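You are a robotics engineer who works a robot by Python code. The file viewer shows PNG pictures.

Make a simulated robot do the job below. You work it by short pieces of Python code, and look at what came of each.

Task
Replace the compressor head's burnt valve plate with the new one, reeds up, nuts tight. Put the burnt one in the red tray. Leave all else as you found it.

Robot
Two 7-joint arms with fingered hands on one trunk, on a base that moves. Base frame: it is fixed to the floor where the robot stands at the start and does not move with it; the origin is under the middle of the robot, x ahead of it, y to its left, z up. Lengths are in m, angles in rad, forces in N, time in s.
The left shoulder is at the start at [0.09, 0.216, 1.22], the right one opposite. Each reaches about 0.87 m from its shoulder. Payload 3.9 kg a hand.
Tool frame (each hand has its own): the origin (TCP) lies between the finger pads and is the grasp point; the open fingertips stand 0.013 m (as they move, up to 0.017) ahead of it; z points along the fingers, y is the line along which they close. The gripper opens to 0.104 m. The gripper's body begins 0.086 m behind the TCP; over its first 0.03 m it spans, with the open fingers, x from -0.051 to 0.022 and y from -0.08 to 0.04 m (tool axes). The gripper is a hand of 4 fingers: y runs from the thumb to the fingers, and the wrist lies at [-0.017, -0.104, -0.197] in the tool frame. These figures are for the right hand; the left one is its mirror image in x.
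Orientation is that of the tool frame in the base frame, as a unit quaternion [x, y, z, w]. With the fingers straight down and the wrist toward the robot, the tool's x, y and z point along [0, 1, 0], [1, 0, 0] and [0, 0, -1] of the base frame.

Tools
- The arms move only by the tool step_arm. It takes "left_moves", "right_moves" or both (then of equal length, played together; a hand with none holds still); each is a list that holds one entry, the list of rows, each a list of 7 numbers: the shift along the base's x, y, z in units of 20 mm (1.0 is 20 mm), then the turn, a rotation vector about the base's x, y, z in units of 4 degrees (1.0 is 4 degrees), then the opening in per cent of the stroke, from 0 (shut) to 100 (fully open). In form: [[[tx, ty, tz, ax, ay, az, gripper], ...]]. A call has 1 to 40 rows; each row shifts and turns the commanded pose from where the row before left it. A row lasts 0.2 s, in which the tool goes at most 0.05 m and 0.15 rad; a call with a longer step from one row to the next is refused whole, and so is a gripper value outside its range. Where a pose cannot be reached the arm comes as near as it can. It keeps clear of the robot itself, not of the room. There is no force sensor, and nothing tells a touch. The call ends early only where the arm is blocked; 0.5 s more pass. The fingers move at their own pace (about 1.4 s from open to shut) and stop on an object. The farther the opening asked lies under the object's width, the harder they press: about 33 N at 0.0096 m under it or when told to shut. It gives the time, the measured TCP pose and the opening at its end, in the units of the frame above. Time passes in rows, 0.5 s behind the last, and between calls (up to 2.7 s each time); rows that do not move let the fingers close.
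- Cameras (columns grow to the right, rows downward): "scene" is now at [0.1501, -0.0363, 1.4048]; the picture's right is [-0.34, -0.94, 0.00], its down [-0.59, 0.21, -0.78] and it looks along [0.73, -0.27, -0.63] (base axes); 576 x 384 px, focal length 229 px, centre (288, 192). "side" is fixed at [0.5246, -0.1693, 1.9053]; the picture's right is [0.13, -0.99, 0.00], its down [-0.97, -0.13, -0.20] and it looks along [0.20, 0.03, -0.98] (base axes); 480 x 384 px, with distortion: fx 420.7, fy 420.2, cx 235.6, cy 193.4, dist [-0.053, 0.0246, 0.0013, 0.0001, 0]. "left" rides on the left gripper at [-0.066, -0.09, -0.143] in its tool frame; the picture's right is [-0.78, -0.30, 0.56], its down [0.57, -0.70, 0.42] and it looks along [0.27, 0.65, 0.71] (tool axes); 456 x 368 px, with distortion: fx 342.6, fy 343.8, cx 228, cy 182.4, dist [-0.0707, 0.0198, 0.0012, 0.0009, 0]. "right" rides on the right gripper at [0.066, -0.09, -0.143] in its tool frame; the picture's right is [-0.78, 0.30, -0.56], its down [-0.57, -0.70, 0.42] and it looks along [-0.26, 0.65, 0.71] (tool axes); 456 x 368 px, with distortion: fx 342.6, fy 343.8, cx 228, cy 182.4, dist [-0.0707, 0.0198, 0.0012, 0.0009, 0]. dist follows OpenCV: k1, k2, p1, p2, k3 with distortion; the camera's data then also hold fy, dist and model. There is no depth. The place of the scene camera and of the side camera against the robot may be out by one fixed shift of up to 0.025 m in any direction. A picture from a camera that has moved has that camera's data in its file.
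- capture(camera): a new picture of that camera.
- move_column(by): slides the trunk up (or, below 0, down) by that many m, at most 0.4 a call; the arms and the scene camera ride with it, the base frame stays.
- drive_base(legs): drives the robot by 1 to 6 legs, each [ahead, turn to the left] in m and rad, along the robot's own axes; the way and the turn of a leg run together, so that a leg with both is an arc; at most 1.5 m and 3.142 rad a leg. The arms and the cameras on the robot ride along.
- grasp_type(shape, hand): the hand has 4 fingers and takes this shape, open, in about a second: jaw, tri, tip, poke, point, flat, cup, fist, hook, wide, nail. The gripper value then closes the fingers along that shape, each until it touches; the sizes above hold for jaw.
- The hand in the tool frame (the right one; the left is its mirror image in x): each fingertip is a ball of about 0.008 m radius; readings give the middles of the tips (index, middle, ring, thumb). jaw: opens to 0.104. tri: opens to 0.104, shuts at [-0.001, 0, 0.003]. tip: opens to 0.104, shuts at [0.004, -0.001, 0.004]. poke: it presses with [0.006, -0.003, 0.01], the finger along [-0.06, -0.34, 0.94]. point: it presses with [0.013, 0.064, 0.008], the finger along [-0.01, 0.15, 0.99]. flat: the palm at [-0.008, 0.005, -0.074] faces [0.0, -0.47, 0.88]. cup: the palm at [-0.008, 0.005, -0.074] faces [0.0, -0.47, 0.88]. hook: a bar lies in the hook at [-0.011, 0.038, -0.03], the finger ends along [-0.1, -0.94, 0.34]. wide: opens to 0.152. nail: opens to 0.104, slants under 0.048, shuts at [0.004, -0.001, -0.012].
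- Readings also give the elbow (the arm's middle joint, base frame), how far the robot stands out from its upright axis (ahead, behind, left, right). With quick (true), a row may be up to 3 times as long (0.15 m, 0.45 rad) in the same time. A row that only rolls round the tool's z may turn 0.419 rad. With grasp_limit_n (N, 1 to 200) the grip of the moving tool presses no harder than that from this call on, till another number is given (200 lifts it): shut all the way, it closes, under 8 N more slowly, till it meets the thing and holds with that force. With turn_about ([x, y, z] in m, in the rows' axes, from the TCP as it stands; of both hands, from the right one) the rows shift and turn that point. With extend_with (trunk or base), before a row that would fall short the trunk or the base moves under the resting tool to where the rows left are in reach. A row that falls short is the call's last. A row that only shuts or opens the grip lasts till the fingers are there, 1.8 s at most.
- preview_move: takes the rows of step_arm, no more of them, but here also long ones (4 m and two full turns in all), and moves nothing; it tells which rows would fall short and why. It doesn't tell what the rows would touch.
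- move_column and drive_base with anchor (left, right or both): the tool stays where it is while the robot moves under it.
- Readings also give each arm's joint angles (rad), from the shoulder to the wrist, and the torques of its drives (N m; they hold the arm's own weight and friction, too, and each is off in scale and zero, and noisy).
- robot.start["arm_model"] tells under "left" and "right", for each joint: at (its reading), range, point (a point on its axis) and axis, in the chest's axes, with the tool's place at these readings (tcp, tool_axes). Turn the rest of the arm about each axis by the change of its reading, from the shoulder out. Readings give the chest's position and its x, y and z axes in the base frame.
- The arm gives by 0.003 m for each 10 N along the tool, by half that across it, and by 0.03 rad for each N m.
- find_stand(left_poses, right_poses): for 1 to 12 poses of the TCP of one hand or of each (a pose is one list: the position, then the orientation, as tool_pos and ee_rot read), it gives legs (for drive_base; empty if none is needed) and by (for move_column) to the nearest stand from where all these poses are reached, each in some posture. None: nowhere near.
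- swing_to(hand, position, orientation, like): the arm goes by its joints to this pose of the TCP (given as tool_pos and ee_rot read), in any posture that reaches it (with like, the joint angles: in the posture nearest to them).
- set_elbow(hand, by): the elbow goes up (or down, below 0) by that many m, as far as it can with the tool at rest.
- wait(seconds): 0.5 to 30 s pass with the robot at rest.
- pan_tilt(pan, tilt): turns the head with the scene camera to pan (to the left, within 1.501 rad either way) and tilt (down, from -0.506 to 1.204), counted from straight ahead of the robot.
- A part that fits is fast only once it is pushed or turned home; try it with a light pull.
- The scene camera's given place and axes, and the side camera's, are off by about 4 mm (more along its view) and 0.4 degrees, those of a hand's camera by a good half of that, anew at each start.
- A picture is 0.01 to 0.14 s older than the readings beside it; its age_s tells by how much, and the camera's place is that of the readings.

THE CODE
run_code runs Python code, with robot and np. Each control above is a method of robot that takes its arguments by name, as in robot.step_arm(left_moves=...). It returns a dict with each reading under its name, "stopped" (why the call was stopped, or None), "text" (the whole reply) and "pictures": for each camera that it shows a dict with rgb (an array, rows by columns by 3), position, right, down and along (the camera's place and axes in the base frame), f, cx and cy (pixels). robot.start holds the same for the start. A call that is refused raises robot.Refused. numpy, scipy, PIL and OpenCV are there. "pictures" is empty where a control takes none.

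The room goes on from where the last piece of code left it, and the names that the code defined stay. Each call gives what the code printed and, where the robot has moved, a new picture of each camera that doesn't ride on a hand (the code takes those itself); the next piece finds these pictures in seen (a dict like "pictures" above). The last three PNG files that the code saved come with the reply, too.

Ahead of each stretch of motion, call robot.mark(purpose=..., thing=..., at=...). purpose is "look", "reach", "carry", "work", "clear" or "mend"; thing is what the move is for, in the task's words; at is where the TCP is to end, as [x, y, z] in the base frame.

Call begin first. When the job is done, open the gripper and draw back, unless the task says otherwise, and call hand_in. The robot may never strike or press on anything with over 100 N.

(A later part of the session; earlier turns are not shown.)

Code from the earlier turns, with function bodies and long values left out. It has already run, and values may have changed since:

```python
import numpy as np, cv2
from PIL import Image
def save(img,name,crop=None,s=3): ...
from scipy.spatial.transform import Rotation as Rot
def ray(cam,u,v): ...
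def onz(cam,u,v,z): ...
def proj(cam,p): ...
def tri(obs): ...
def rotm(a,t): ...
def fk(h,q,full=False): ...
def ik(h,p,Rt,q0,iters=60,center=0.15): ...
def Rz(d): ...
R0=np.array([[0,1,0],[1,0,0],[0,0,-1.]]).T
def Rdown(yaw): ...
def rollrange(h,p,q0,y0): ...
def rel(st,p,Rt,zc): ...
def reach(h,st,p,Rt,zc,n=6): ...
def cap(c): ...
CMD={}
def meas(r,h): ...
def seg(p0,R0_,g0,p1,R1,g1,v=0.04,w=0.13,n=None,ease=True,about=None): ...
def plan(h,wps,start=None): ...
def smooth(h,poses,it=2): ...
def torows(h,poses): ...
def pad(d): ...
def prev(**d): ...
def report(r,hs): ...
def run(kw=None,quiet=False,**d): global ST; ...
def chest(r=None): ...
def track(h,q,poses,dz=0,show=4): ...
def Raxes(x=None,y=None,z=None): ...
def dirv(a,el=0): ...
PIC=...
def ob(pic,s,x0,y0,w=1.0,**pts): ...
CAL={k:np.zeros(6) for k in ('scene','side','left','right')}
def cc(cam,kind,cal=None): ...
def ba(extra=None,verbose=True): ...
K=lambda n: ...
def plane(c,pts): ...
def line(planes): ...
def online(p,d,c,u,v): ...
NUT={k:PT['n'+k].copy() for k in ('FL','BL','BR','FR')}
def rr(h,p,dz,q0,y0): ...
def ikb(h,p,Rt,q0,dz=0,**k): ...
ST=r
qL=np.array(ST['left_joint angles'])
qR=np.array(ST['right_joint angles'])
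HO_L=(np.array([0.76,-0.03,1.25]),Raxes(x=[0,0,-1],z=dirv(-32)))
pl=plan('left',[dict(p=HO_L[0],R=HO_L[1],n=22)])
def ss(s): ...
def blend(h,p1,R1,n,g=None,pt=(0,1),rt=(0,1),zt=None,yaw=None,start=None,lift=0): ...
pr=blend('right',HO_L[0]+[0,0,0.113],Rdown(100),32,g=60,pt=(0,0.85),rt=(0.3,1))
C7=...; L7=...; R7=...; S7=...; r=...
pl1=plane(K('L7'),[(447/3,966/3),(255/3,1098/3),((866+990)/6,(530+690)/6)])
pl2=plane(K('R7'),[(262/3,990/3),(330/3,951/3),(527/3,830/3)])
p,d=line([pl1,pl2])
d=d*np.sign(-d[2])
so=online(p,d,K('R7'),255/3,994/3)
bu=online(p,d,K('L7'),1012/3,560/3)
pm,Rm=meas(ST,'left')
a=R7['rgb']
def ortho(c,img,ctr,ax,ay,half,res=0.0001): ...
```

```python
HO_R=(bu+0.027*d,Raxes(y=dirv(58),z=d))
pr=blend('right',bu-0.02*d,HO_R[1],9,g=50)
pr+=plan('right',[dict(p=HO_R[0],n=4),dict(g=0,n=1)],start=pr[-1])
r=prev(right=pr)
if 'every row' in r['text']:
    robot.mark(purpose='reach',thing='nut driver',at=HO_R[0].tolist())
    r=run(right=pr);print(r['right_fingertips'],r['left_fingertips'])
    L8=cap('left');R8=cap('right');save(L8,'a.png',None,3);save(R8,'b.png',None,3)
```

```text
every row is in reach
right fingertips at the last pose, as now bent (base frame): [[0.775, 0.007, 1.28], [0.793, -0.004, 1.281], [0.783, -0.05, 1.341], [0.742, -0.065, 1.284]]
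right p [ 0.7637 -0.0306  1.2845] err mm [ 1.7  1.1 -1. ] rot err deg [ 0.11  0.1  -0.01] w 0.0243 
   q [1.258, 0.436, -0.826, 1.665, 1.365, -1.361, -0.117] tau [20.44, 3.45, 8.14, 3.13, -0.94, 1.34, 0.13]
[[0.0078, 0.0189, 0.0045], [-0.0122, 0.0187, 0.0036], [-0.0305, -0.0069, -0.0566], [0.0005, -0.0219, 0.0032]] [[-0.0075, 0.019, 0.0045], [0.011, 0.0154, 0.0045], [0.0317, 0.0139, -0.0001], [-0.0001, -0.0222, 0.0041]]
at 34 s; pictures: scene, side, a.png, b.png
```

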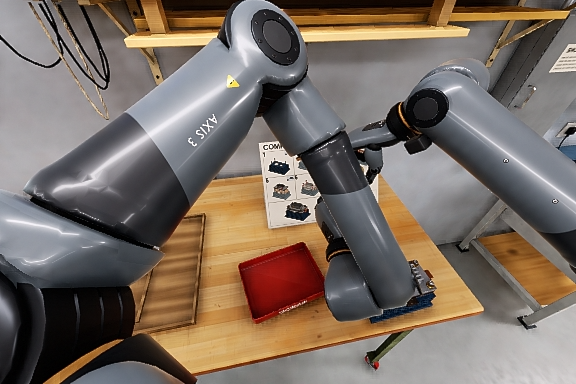

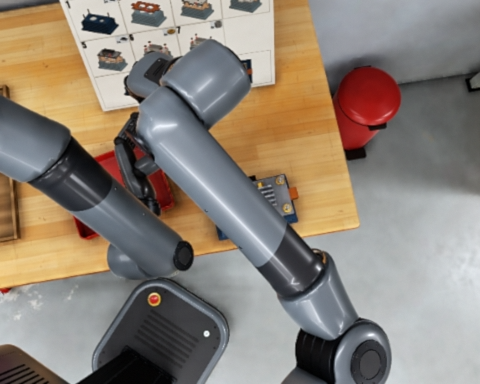

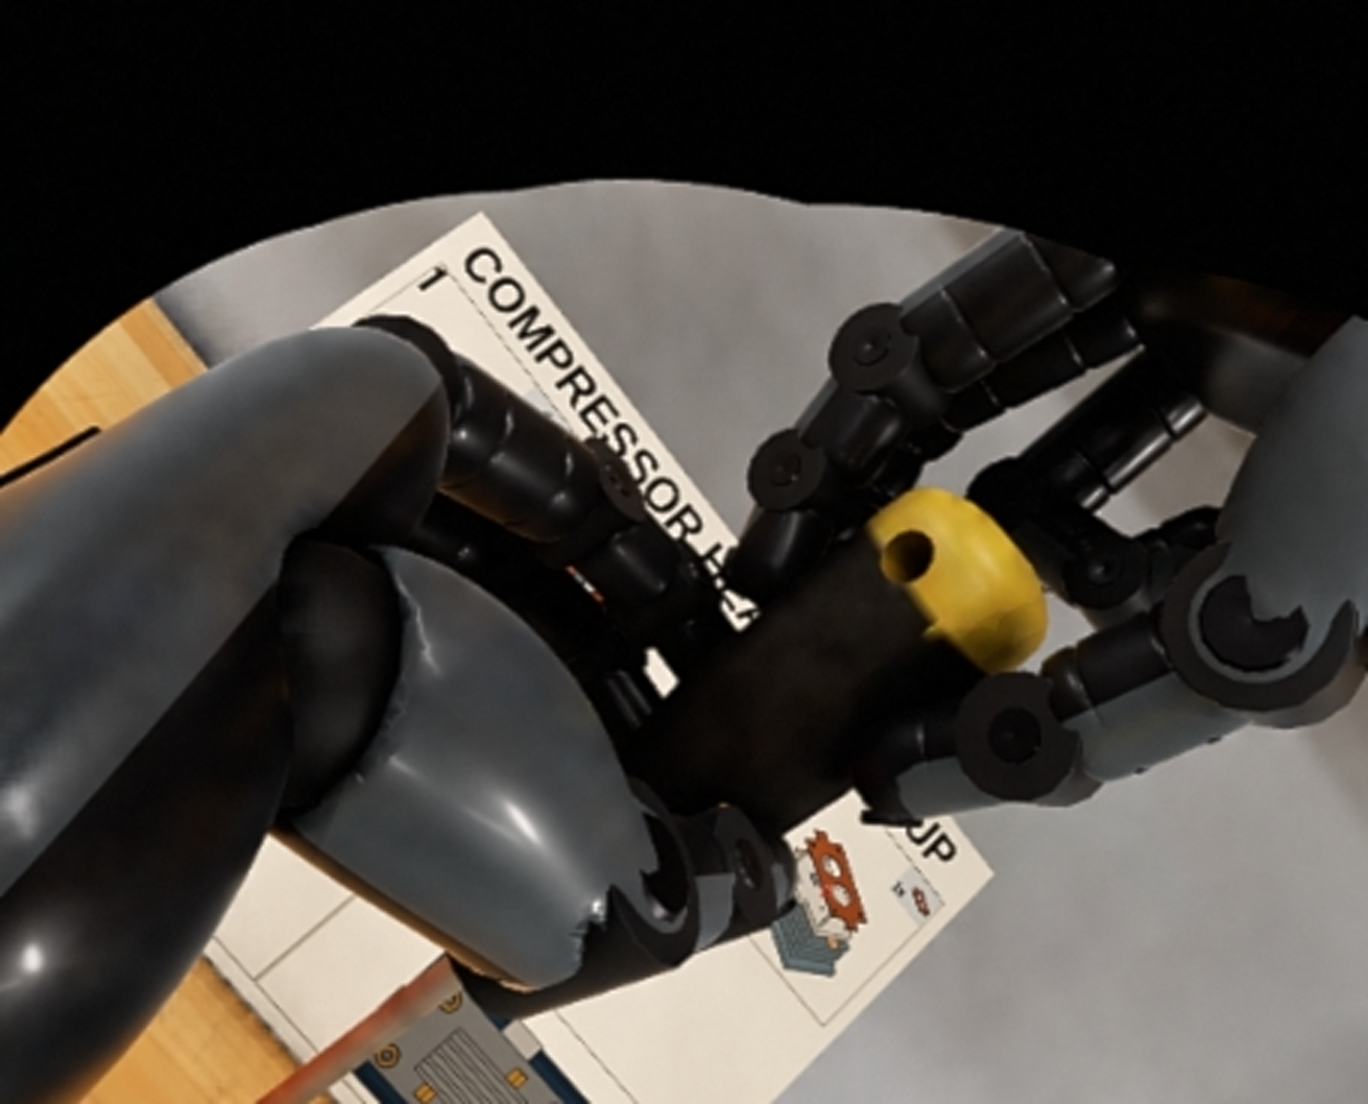

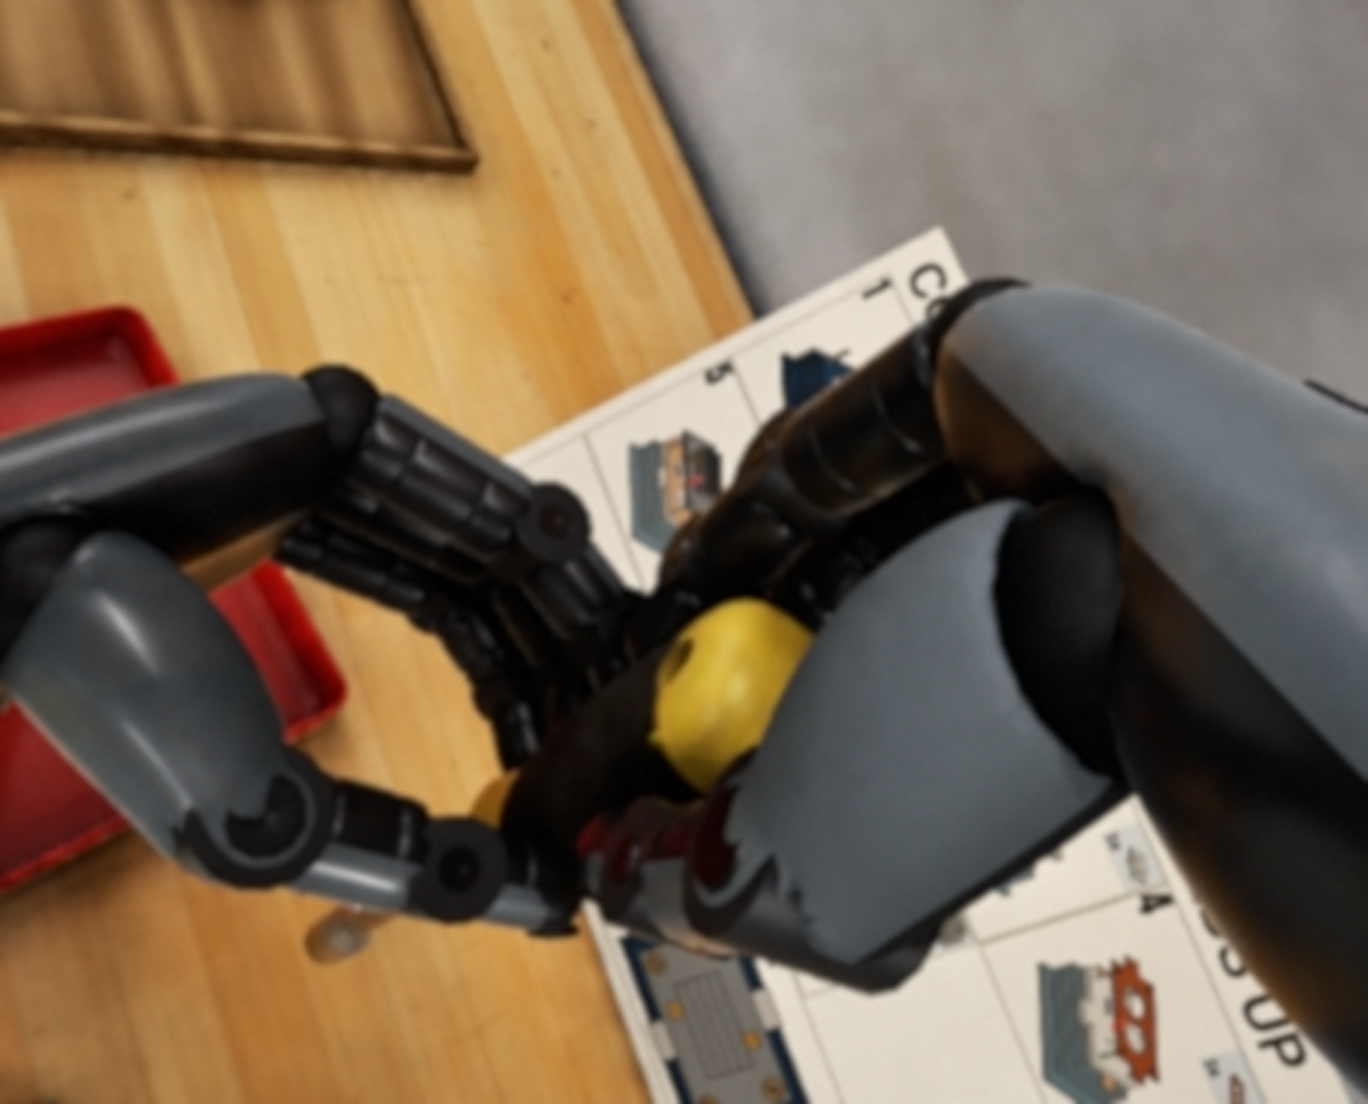

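```python
def Rtilt(yaw,t): return Rz(yaw)@Rot.from_euler('y',-t,degrees=True).as_matrix()@R0
def obs_pose(target,yaw,t,pt=(-0.10,0.051,0.06)):
    Rm=Rtilt(yaw,t);return np.array(target)-Rm@np.array(pt),Rm
SOCK=np.array([0,0,0.2045])
qL=np.array(ST['left_joint angles']);qR=np.array(ST['right_joint angles'])
for yaw,t in [(-45,25),(-60,25),(-30,25),(-45,15)]:
    p,Rm=obs_pose(NUT['FL'],yaw,t,(-0.11,0.06,0.07));print(yaw,t,p,'wrist',p+Rm@[0.017,-0.104,-0.197])
    pl=blend('left',p,Rm,22,g=30);track('left',qL,pl,show=8)
    r=robot.preview_move(left_moves=[torows('left',pl)]);print(r['text'][:300])
```

```text
-45 25 [ 0.6543 -0.0072  1.0775] wrist [0.5408 0.1303 1.2121]
   7 [ 2.2  -0.08 -2.54  2.16 -2.35  1.72  1.12] 0.0073
   8 [ 2.18 -0.08 -2.54  2.19 -2.42  1.73  1.05] 0.0197
   9 [ 2.17 -0.09 -2.54  2.21 -2.48  1.74  0.98] 0.0327
   10 [ 2.16 -0.1  -2.54  2.24 -2.55  1.75  0.91] 0.0458
   11 [ 2.16 -0.12 -2.54  2.27 -2.6   1.74  0.83] 0.0586
   12 [ 2.16 -0.13 -2.54  2.29 -2.66  1.72  0.76] 0.0702
   13 [ 2.17 -0.15 -2.54  2.31 -2.7   1.7   0.69] 0.0801
   14 [ 2.18 -0.17 -2.54  2.33 -2.74  1.67  0.62] 0.0877
   15 [ 2.19 -0.18 -2.54  2.34 -2.78  1.63  0.55] 0.0927
   16 [ 2.2  -0.19 -2.54  2.35 -2.82  1.6   0.49] 0.0951
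   17 [ 2.22 -0.21 -2.54  2.36 -2.83  1.56  0.44] 0.0929
   18 [ 2.24 -0.25 -2.54  2.36 -2.83  1.51  0.42] 0.0926
   19 [ 2.26 -0.29 -2.54  2.36 -2.83  1.48  0.39] 0.0897
   20 [ 2.28 -0.31 -2.54  2.36 -2.83  1.45  0.37] 0.0855
   21 [ 2.29 -0.33 -2.54  2.36 -2.83  1.42  0.36] 0.0814
left hand would fall short: row 14, 15, 16, 17, 19, 21, 22 (row 14: joint 3, 5 at its end (1 is at the shoulder); short by 0.011 m and 0.122 rad; another posture of the arm reaches the last pose; with extend_with the robot looks for a place from which the rows are in reach)
left fingertips at the la
-60 25 [ 0.6892 -0.0167  1.0775] wrist [0.6152 0.1456 1.2121]
   5 [ 2.19 -0.03 -2.54  2.09 -2.33  1.74  1.23] 0.0062
   6 [ 2.15 -0.02 -2.54  2.12 -2.42  1.77  1.16] 0.0234
   7 [ 2.12 -0.01 -2.54  2.15 -2.52  1.81  1.09] 0.0422
   8 [ 2.1  -0.01 -2.54  2.18 -2.62  1.83  1.01] 0.0637
   9 [ 2.09 -0.01 -2.54  2.21 -2.71  1.84  0.93] 0.0879
   10 [ 2.08 -0.02 -2.54  2.24 -2.8   1.84  0.85] 0.1147
   11 [ 2.09 -0.05 -2.54  2.26 -2.83  1.82  0.8 ] 0.1353
   12 [ 2.12 -0.16 -2.54  2.28 -2.83  1.79  0.81] 0.1696
   13 [ 2.16 -0.29 -2.54  2.3  -2.83  1.76  0.85] 0.2116
   14 [ 2.19 -0.37 -2.54  2.31 -2.83  1.72  0.85] 0.23
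   15 [ 2.21 -0.37 -2.54  2.31 -2.83  1.69  0.81] 0.2235
   16 [ 2.23 -0.37 -2.54  2.31 -2.83  1.65  0.77] 0.2207
   17 [ 2.24 -0.37 -2.54  2.32 -2.83  1.61  0.73] 0.2203
   18 [ 2.26 -0.37 -2.54  2.32 -2.83  1.57  0.69] 0.2212
   19 [ 2.27 -0.37 -2.54  2.32 -2.83  1.54  0.66] 0.2225
   20 [ 2.28 -0.37 -2.54  2.33 -2.83  1.51  0.63] 0.2238
   21 [ 2.29 -0.37 -2.54  2.33 -2.83  1.49  0.61] 0.2247
left hand would fall short: row 10, 11, 12, 13, 14, 15, 16, 17, 18, 19, 20, 21 (row 10: joint 3, 5 at its end (1 is at the shoulder); short by 0.006 m and 0.07 rad; another posture of the arm reaches the last pose; with extend_with the robot looks for a place from which the rows are in reach)
left f
-30 25 [ 0.6182 -0.0071  1.0775] wrist [0.473  0.0963 1.2121]
   7 [ 2.25 -0.07 -2.47  2.16 -2.23  1.66  1.09] 0.0001
   15 [ 2.25 -0.15 -2.45  2.32 -2.47  1.56  0.48] 0.0001
   21 [ 2.24 -0.1  -2.4   2.34 -2.53  1.42  0.07] 0.0001
every row is in reach
left fingertips at the last pose, as now bent (base frame): [[0.631, -0.024, 1.082], [0.637, -0.006, 1.081], [0.645, 0.013, 1.084], [0.603, 0.001, 1.066]]
-45 15 [ 0.6599 -0.0128  1.0915] wrist [0.5648 0.1063 1.2549]
   7 [ 2.26 -0.04 -2.54  2.21 -2.39  1.64  1.11] 0.004
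   8 [ 2.25 -0.04 -2.54  2.24 -2.46  1.64  1.04] 0.0167
   9 [ 2.25 -0.05 -2.54  2.27 -2.54  1.63  0.97] 0.03
   10 [ 2.26 -0.05 -2.54  2.31 -2.6   1.62  0.9 ] 0.0434
   11 [ 2.27 -0.06 -2.54  2.33 -2.67  1.59  0.83] 0.0562
   12 [ 2.28 -0.07 -2.54  2.36 -2.73  1.55  0.76] 0.0676
   13 [ 2.3  -0.08 -2.54  2.38 -2.79  1.5   0.69] 0.0767
   14 [ 2.32 -0.08 -2.54  2.4  -2.83  1.45  0.61] 0.0802
   15 [ 2.36 -0.16 -2.54  2.4  -2.83  1.39  0.61] 0.0812
   16 [ 2.4  -0.22 -2.54  2.4  -2.83  1.33  0.6 ] 0.0773
   17 [ 2.43 -0.25 -2.54  2.4  -2.83  1.28  0.58] 0.0694
   18 [ 2.44 -0.25 -2.54  2.4  -2.83  1.23  0.52] 0.0624
   19 [ 2.44 -0.2  -2.54  2.4  -2.83  1.18  0.42] 0.0592
   20 [ 2.42 -0.11 -2.54  2.41 -2.83  1.13  0.3 ] 0.0583
   21 [ 2.38  0.03 -2.54  2.41 -2.83  1.09  0.13] 0.0582
left hand would fall short: row 13, 14, 15, 16, 17, 18, 19, 20, 21, 22 (row 13: joint 3, 5 at its end (1 is at the shoulder); short by 0.005 m and 0.07 rad; another posture of the arm reaches the last pose; with extend_with the robot looks for a place from which the rows are in reach)
left fingertip
at 34 s; pictures: scene, side
```

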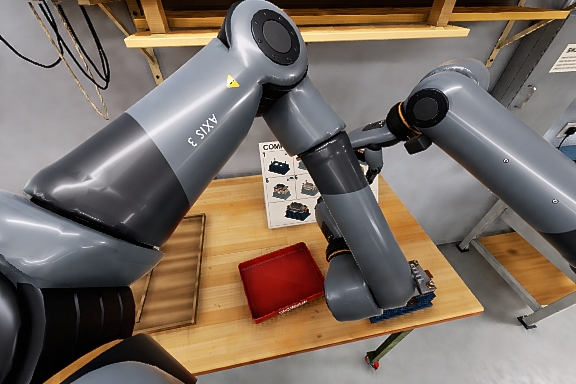

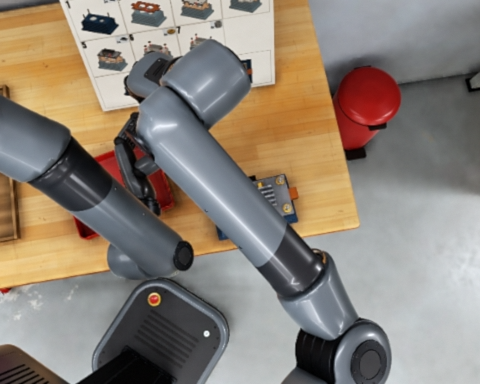

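```python
def fkb(h,q):
    c,Rc=chest();p,Rm,ps,ax=fk(h,q,True);return c+Rc@p,Rc@Rm,c+ps@Rc.T
for yaw,t in [(-45,25),(-60,25),(-75,25),(-45,15),(-60,15)]:
    p,Rm=obs_pose(NUT['FL'],yaw,t,(-0.11,0.06,0.07))
    for q0 in ([0.3,0.8,-0.5,2.2,0.3,-0.9,0],[0.0,0.4,0.0,2.0,0.,-0.9,0]):
        q,e=ikb('left',p,Rm,q0,iters=150);print(yaw,t,p,np.round(q,2),round(e,4),'elbow',fkb('left',q)[2][3])
p,Rm=obs_pose(NUT['FL'],-60,20,(-0.11,0.06,0.07))
q,e=ikb('left',p+[0.03,0.05,0.1],Rm,[0.3,0.8,-0.5,2.2,0.3,-0.9,0],iters=150);print(q,e)
for s in np.linspace(0,1,9):
    a,b,c_=fkb('left',qL+(q-qL)*s);print(round(s,2),a,'wrist',c_[5],'elbow',c_[3])
```

```text
-45 25 [ 0.6543 -0.0072  1.0775] [-0.24  0.86 -0.75  2.35 -0.44 -0.72  1.  ] 0.0 elbow [0.4224 0.4547 1.2057]
-45 25 [ 0.6543 -0.0072  1.0775] [-0.31  0.75 -0.69  2.35 -0.39 -0.71  0.83] 0.0 elbow [0.3921 0.4415 1.1886]
-60 25 [ 0.6892 -0.0167  1.0775] [-0.11  0.97 -0.66  2.29  0.07 -0.5   0.64] 0.0 elbow [0.4683 0.4607 1.2288]
-60 25 [ 0.6892 -0.0167  1.0775] [-0.23  0.72 -0.51  2.33  0.29 -0.63  0.21] 0.0 elbow [0.4143 0.4298 1.1818]
-75 25 [ 0.7204 -0.0348  1.0775] [ 0.03  0.92 -0.52  2.2   0.91 -0.55 -0.14] 0.0 elbow [0.501  0.4372 1.2221]
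-75 25 [ 0.7204 -0.0348  1.0775] [-0.08  0.6  -0.32  2.2   0.93 -0.83 -0.4 ] 0.0 elbow [0.4464 0.3894 1.1619]
-45 15 [ 0.6599 -0.0128  1.0915] [-0.23  0.53 -0.62  2.42 -0.09 -1.06  0.47] 0.0 elbow [0.3902 0.3885 1.152 ]
-45 15 [ 0.6599 -0.0128  1.0915] [-0.28  0.4  -0.59  2.41 -0.09 -1.08  0.33] 0.0 elbow [0.3601 0.3623 1.1396]
-60 15 [ 0.6931 -0.0235  1.0915] [-0.07  0.7  -0.51  2.35  0.38 -0.95  0.24] 0.0 elbow [0.4547 0.407  1.1753]
-60 15 [ 0.6931 -0.0235  1.0915] [-0.15  0.44 -0.42  2.34  0.37 -1.08  0.  ] 0.0 elbow [0.4088 0.36   1.1403]
[-0.1377  1.0338 -0.1943  2.4833  0.7272 -0.846   0.305 ] 0.02671471821618992
0.0 [ 0.7607 -0.0302  1.2505] wrist [ 0.5386 -0.015   1.2345] elbow [0.6489 0.1333 1.5253]
0.12 [ 0.6345 -0.018   1.0984] wrist [ 0.473  -0.023   1.2523] elbow [0.6731 0.1613 1.4614]
0.25 [ 0.4515 -0.0394  1.0734] wrist [ 0.4477 -0.0305  1.2964] elbow [0.6813 0.1978 1.3988]
0.38 [ 0.3336 -0.0986  1.1754] wrist [ 0.4645 -0.0298  1.3426] elbow [0.6738 0.2412 1.3418]
0.5 [ 0.3539 -0.1622  1.3167] wrist [ 0.5109 -0.0138  1.373 ] elbow [0.6518 0.2893 1.2944]
0.62 [ 0.4866 -0.1869  1.3981] wrist [0.5678 0.0202 1.3809] elbow [0.6176 0.3395 1.2599]
0.75 [ 0.6417 -0.152   1.3779] wrist [0.6178 0.0697 1.3697] elbow [0.5743 0.3891 1.2409]
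0.88 [ 0.7349 -0.0679  1.2831] wrist [0.65   0.1278 1.3486] elbow [0.526  0.4352 1.2386]
1.0 [0.7319 0.0383 1.1749] wrist [0.6615 0.1857 1.327 ] elbow [0.4772 0.4751 1.2529]
at 34 s; pictures: none, as the robot has not moved
```

```python
zl=CMD['left'][1][:,2]
pl=plan('left',[dict(g=65,n=1)]);pr=plan('right',[dict(n=1)])
pr+=plan('right',[dict(d=0.05*zl+[0,0,0.005],n=3,ease=False)],start=pr[-1])
pl+=[pl[-1]]*3
b=blend('right',NUT['BR']+[0,0,0.2045+0.045],Rdown(0),12,start=pr[-1]);pr+=b
pl+=blend('left',[0.79,0.08,1.24],Raxes(x=[0,0,-1],z=dirv(-32,-15)),12,start=pl[-1])
r=prev(left=pl,right=pr)
if 'every row' in r['text']:
    robot.mark(purpose='clear',thing='nut driver',at=[0.79,0.08,1.24])
    run(left=pl[:1],quiet=True)
    r=run(left=pl[1:],right=pr[1:]);print(r['right_fingertips'])
    R9=cap('right');L9=cap('left');save(R9,'a.png',None,3);save(L9,'b.png',None,2)
```

```text
every row is in reach
left fingertips at the last pose, as now bent (base frame): [[0.806, 0.092, 1.247], [0.799, 0.092, 1.229], [0.791, 0.095, 1.21], [0.781, 0.059, 1.239]]
right fingertips at the last pose, as now bent (base frame): [[0.756, -0.231, 1.284], [0.756, -0.25, 1.285], [0.73, -0.269, 1.344], [0.715, -0.239, 1.285]]
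left p [0.7906 0.0784 1.2399] err mm [ 0.6 -1.6 -0.1] rot err deg [-0.12 -0.09 -0.11] w 0.067 
   q [2.171, 0.771, -2.456, 2.33, -2.508, 1.649, 0.991] tau [9.02, 3.37, 0.64, -1.07, -0.1, 0.85, -0.1]
right p [ 0.7364 -0.2397  1.2889] err mm [-0.4 -0.4  1.4] rot err deg [-0.16 -0.16  0.16] w 0.0202 
   q [1.011, 0.862, -0.717, 1.986, 0.99, -1.442, 0.702] tau [19.28, 5.59, 8.37, 2.13, -1.56, 0.96, 0.1]
[[0.0078, 0.0189, 0.0045], [-0.0106, 0.0175, 0.0041], [-0.0294, -0.0043, -0.0653], [-0.0001, -0.0223, 0.0028]]
at 40 s; pictures: scene, side, a.png, b.png
```

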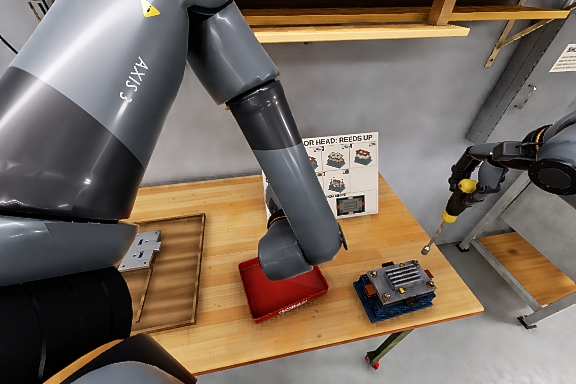

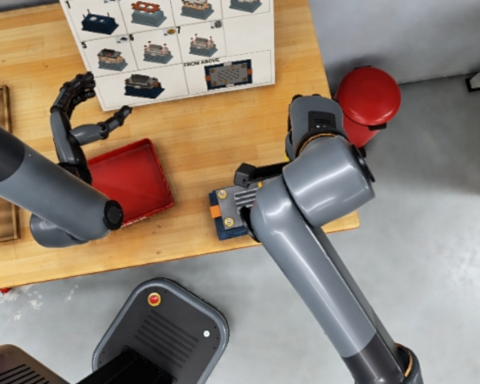

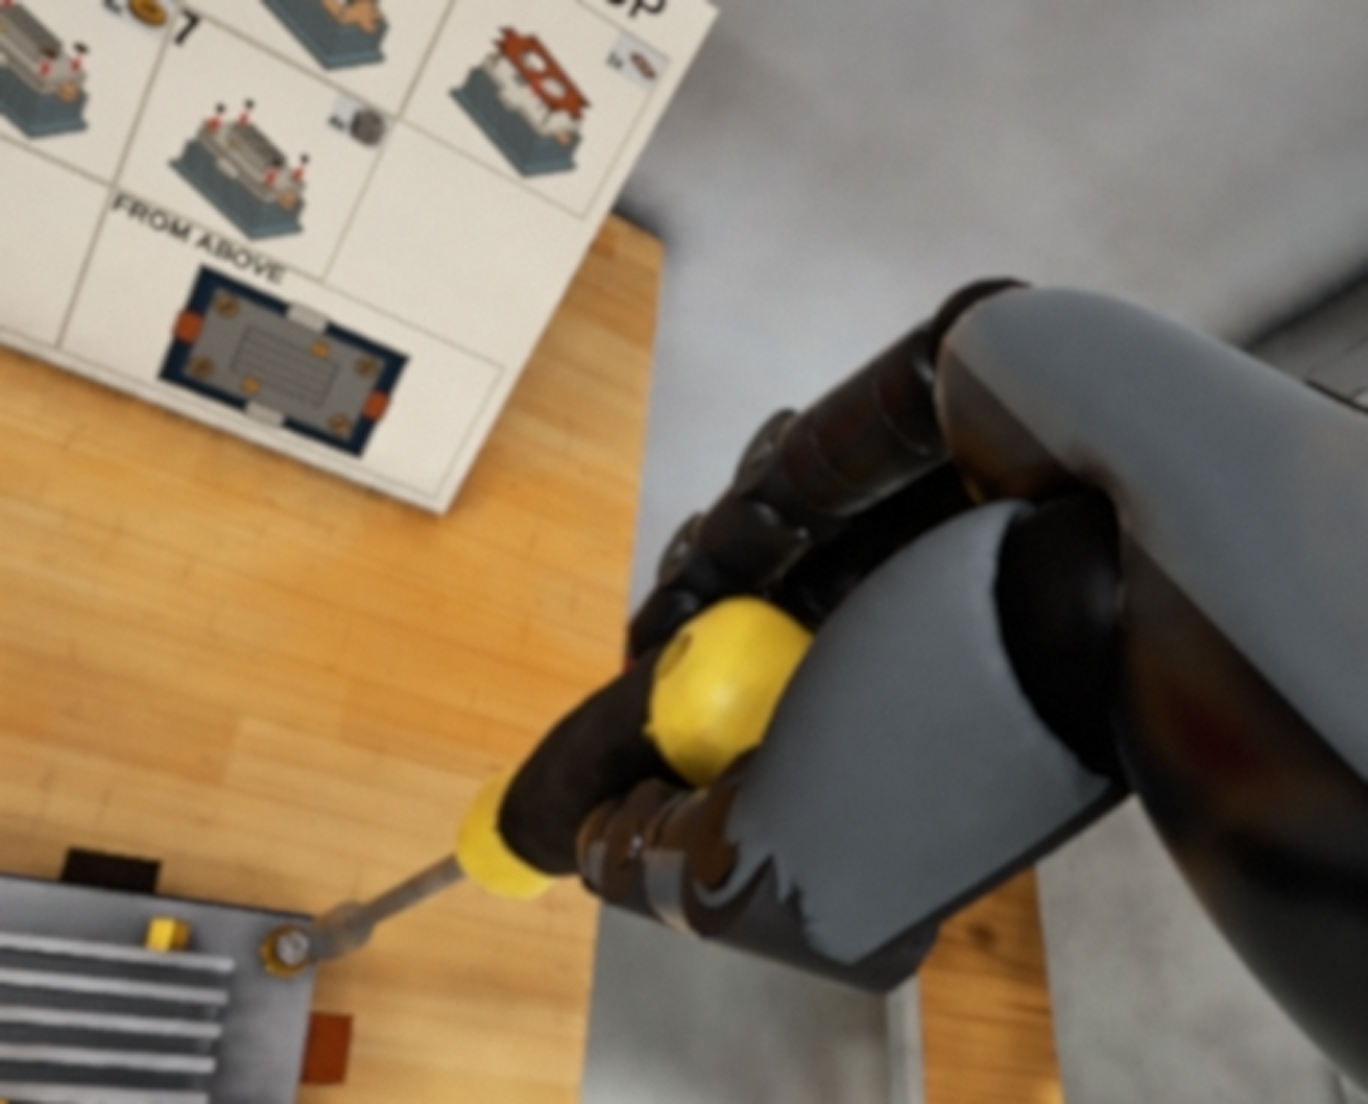

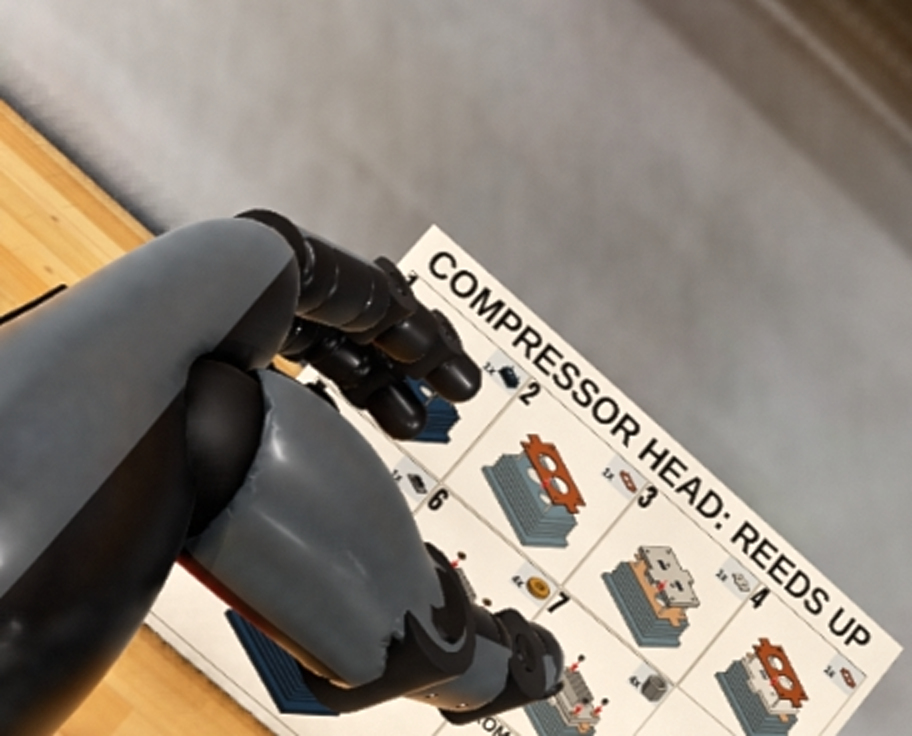

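```python
PIC['R9']=(R9,'right')
pe=np.array([0.80,0.03,1.17]);Re=Rtilt(-65,20)
q,e=ikb('left',pe,Re,[0.0,0.9,-0.5,2.2,0.6,-0.7,0],iters=150);print(q,e)
robot.mark(purpose='clear',thing='nut driver',at=pe.tolist())
try:
    r=robot.swing_to(hand='left',position=pe.tolist(),orientation=Rot.from_matrix(Re).as_quat().tolist(),like=q.tolist());ST=r
    CMD['left'][0]=pe;CMD['left'][1]=Re;report(r,['left','right']);print(r['clock'],r['left_elbow'],r['chest position'])
    L10=cap('left');save(L10,'a.png',None,3)
except robot.Refused as ex: print(ex)
```

```text
[ 0.0855  1.1159 -0.2468  2.2335  1.0905 -0.7356  0.0343] 2.1604946948358918e-05
left p [0.7998 0.0307 1.1694] err mm [-0.2  0.7 -0.6] rot err deg [-0.1   0.16 -0.04] w 0.0671 
   q [0.086, 1.126, -0.246, 2.234, 1.103, -0.73, 0.033] tau [6.11, 7.4, 4.98, 4.46, -0.56, 0.73, -0.02]
right p [ 0.7354 -0.2383  1.2892] err mm [-1.4  1.   1.7] rot err deg [-0.16 -0.16  0.16] w 0.0202 
   q [1.014, 0.866, -0.721, 1.984, 0.991, -1.44, 0.702] tau [19.9, 5.24, 8.35, 2.16, -1.6, 0.98, 0.1]
45.4 [0.5306, 0.4645, 1.2777] [0.2214, 0.0763, 1.4059]
at 45 s; pictures: scene, side, a.png
```

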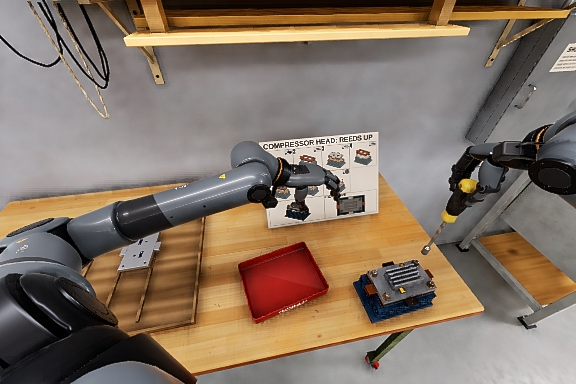

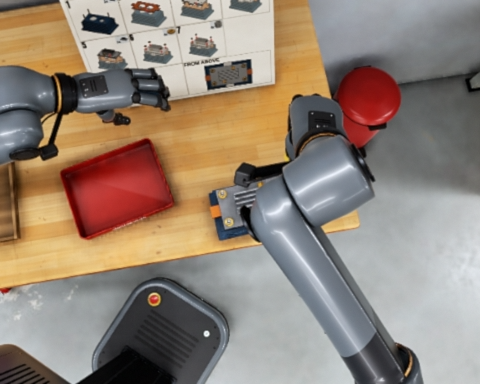

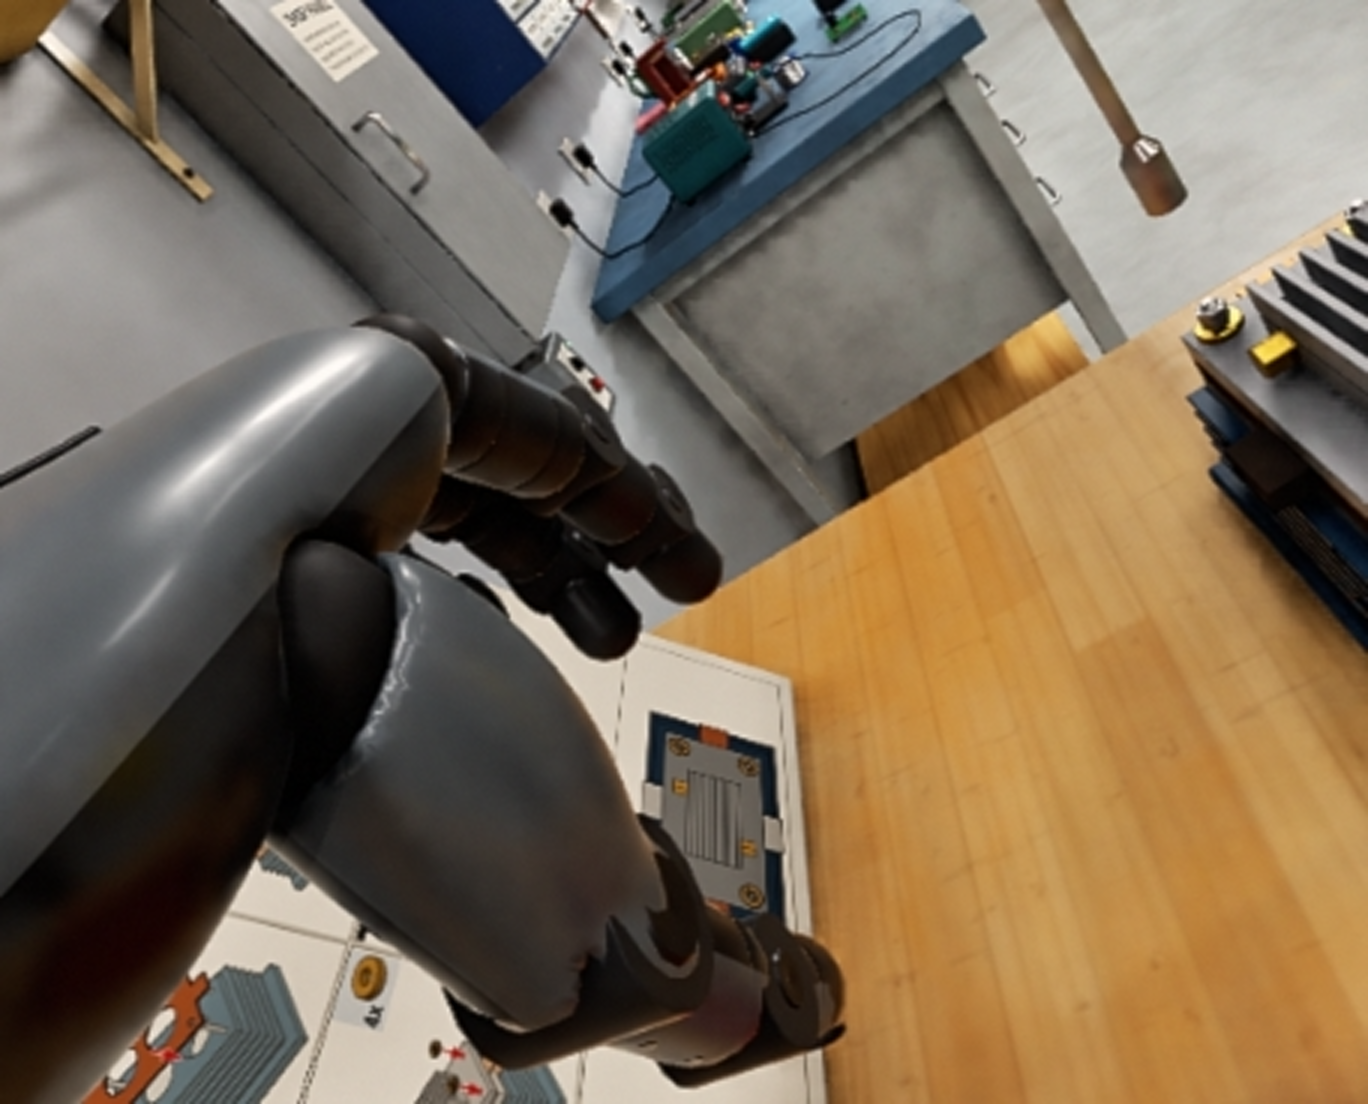

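```python
R10=cap('right');PIC.update(L10=(L10,'left'),R10=(R10,'right'))
save(L10,'a.png',(340,0,456,130),9);save(R10,'b.png',(70,270,170,340),12)
```

```text
at 45 s; pictures: a.png, b.png
```

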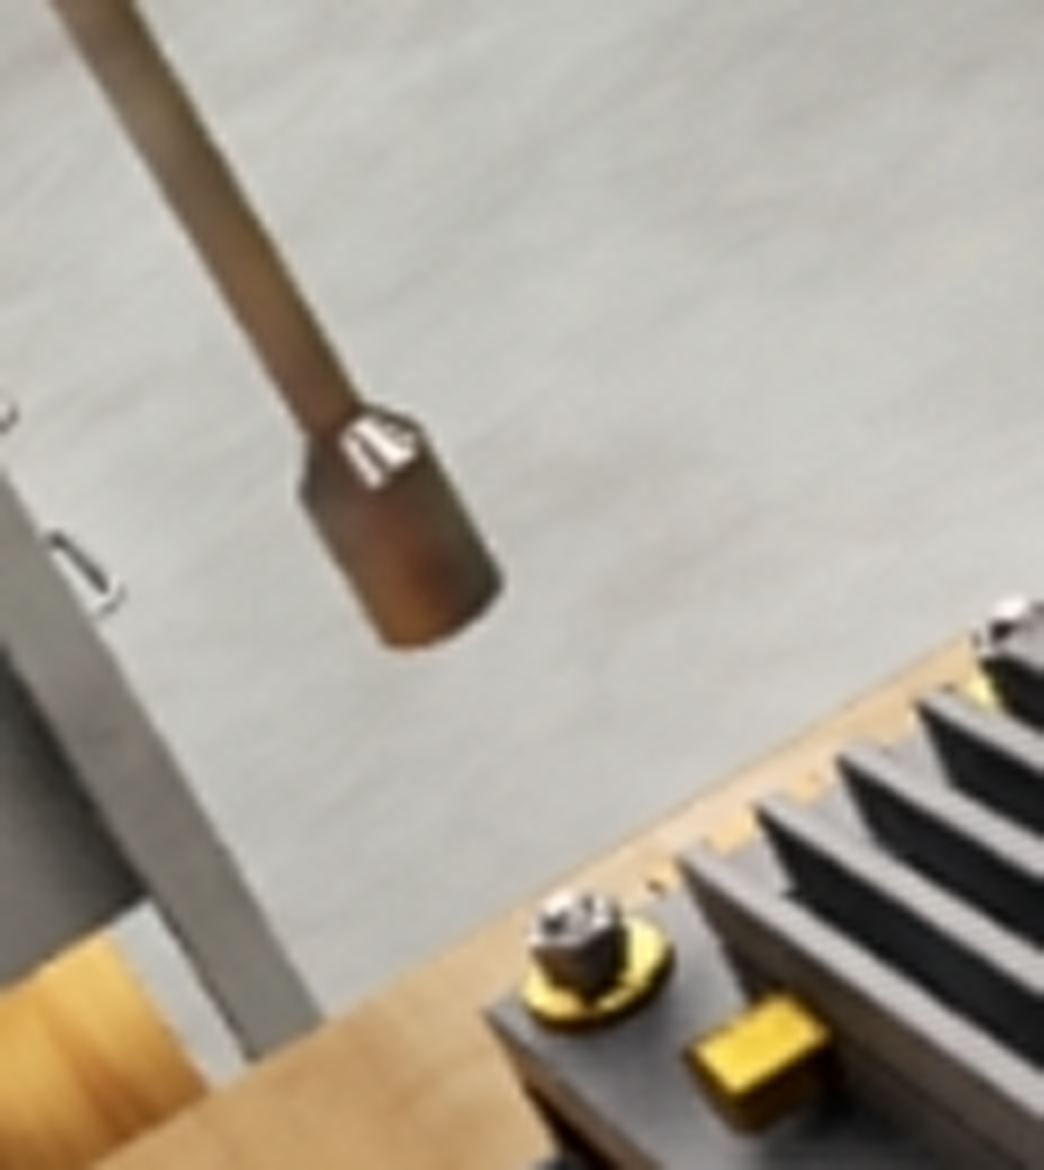

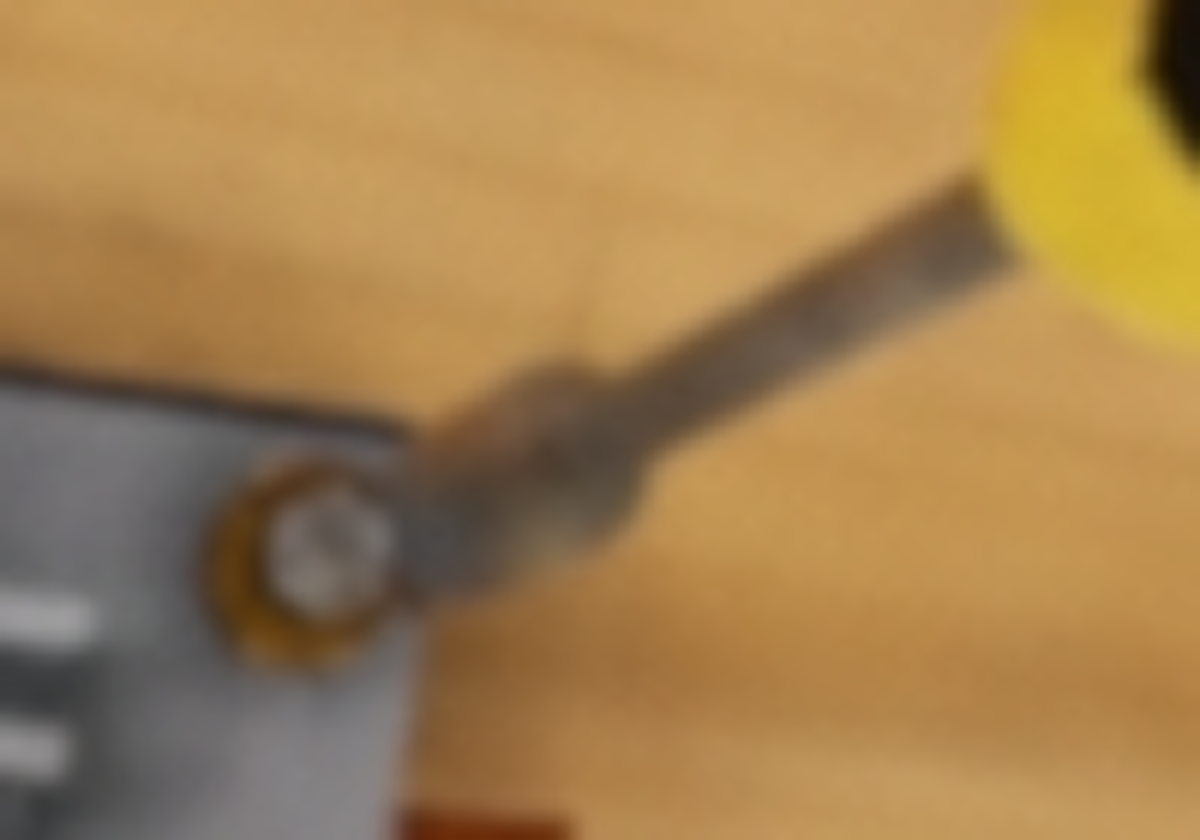

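```python
so,e=tri([(K('L10'),340+440/9,605/9),(K('R10'),70+468/12,270+517/12)])
nb,e2=tri([(K('L10'),340+572/9,918/9),(K('R10'),70+330/12,270+548/12)])
pm,Rm=meas(ST,'right');print(so,e,'tool',Rm.T@(so-pm),'cmd',CMD['right'][1].T@(so-CMD['right'][0]),'nut',nb,e2,NUT['BR'])
SOCK=CMD['right'][1].T@(so-CMD['right'][0])
CEN=np.mean(list(NUT.values()),0)
OBSL=obs_pose(CEN,-59,20,(-0.105,0.055,0.07));print(OBSL[0])
pl=blend('left',OBSL[0],OBSL[1],10,g=20)
Rt=Rdown(-115)
pr=blend('right',NUT['BR']+[0,0,0.016]-Rt@SOCK,Rt,12,yaw=-115)
r=prev(left=pl,right=pr)
```

```text
[ 0.7332 -0.2394  1.0904] [0.0005178754095870767, 0.0005178754095872604] tool [-0.0005 -0.0027  0.1988] cmd [-0.0001 -0.0035  0.1972] nut [ 0.7368 -0.2391  1.0433] [7.971313537267157e-05, 7.971313537259547e-05] [ 0.7368 -0.2393  1.038 ]
[ 0.7372 -0.073   1.0858]
every row is in reach
left fingertips at the last pose, as now bent (base frame): [[0.749, -0.113, 1.096], [0.768, -0.102, 1.096], [0.786, -0.089, 1.1], [0.718, -0.04, 1.069]]
right fingertips at the last pose, as now bent (base frame): [[0.735, -0.262, 1.248], [0.718, -0.253, 1.248], [0.71, -0.225, 1.316], [0.745, -0.222, 1.249]]
at 45 s; pictures: scene, side
```

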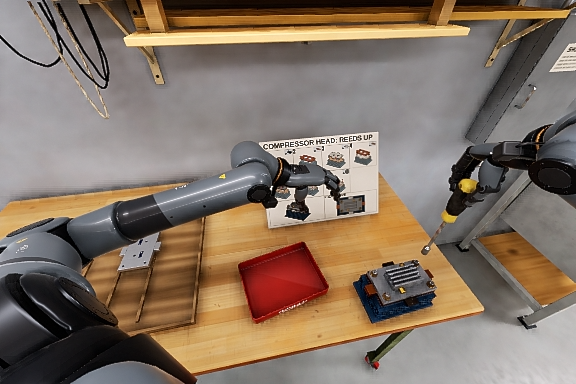

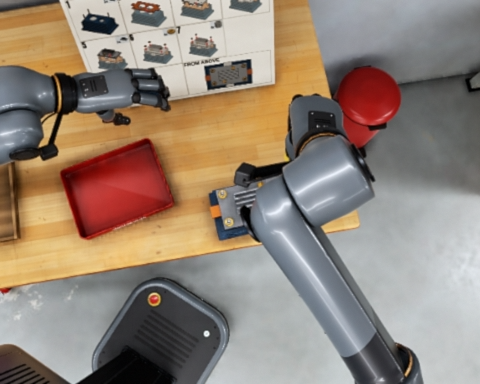

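```python
pr=blend('right',NUT['BR']+[0,0,0.018]-Rt@SOCK,Rt,19,yaw=-115)
robot.mark(purpose='reach',thing='nut',at=pr[-1][0].tolist())
r=run(left=pl,right=pr)
L11=cap('left');R11=cap('right');PIC.update(L11=(L11,'left'),R11=(R11,'right'))
save(L11,'a.png',None,3);save(R11,'b.png',(20,240,200,368),7)
u,v=proj(K('L11'),NUT['BR']).astype(int);print(u,v);save(L11,'c.png',(u-45,v-50,u+45,v+30),12)
```

```text
left p [ 0.7377 -0.0718  1.0847] err mm [ 0.5  1.2 -1.1] rot err deg [-0.08  0.02 -0.03] w 0.0214 
   q [0.103, 0.674, -0.602, 2.155, 0.333, -0.815, 0.337] tau [5.65, 2.73, 2.71, 8.08, -0.77, 0.83, -0.02]
right p [ 0.7361 -0.2408  1.2539] err mm [0.7 1.7 0.7] rot err deg [-0.14 -0.09 -0.07] w 0.0201 
   q [1.71, 0.572, -1.504, 1.452, 1.553, -2.009, 2.728] tau [22.19, 6.23, 7.26, -2.13, -1.68, -1.03, 0.08]
329 119
at 50 s; pictures: scene, side, a.png, b.png, c.png
```

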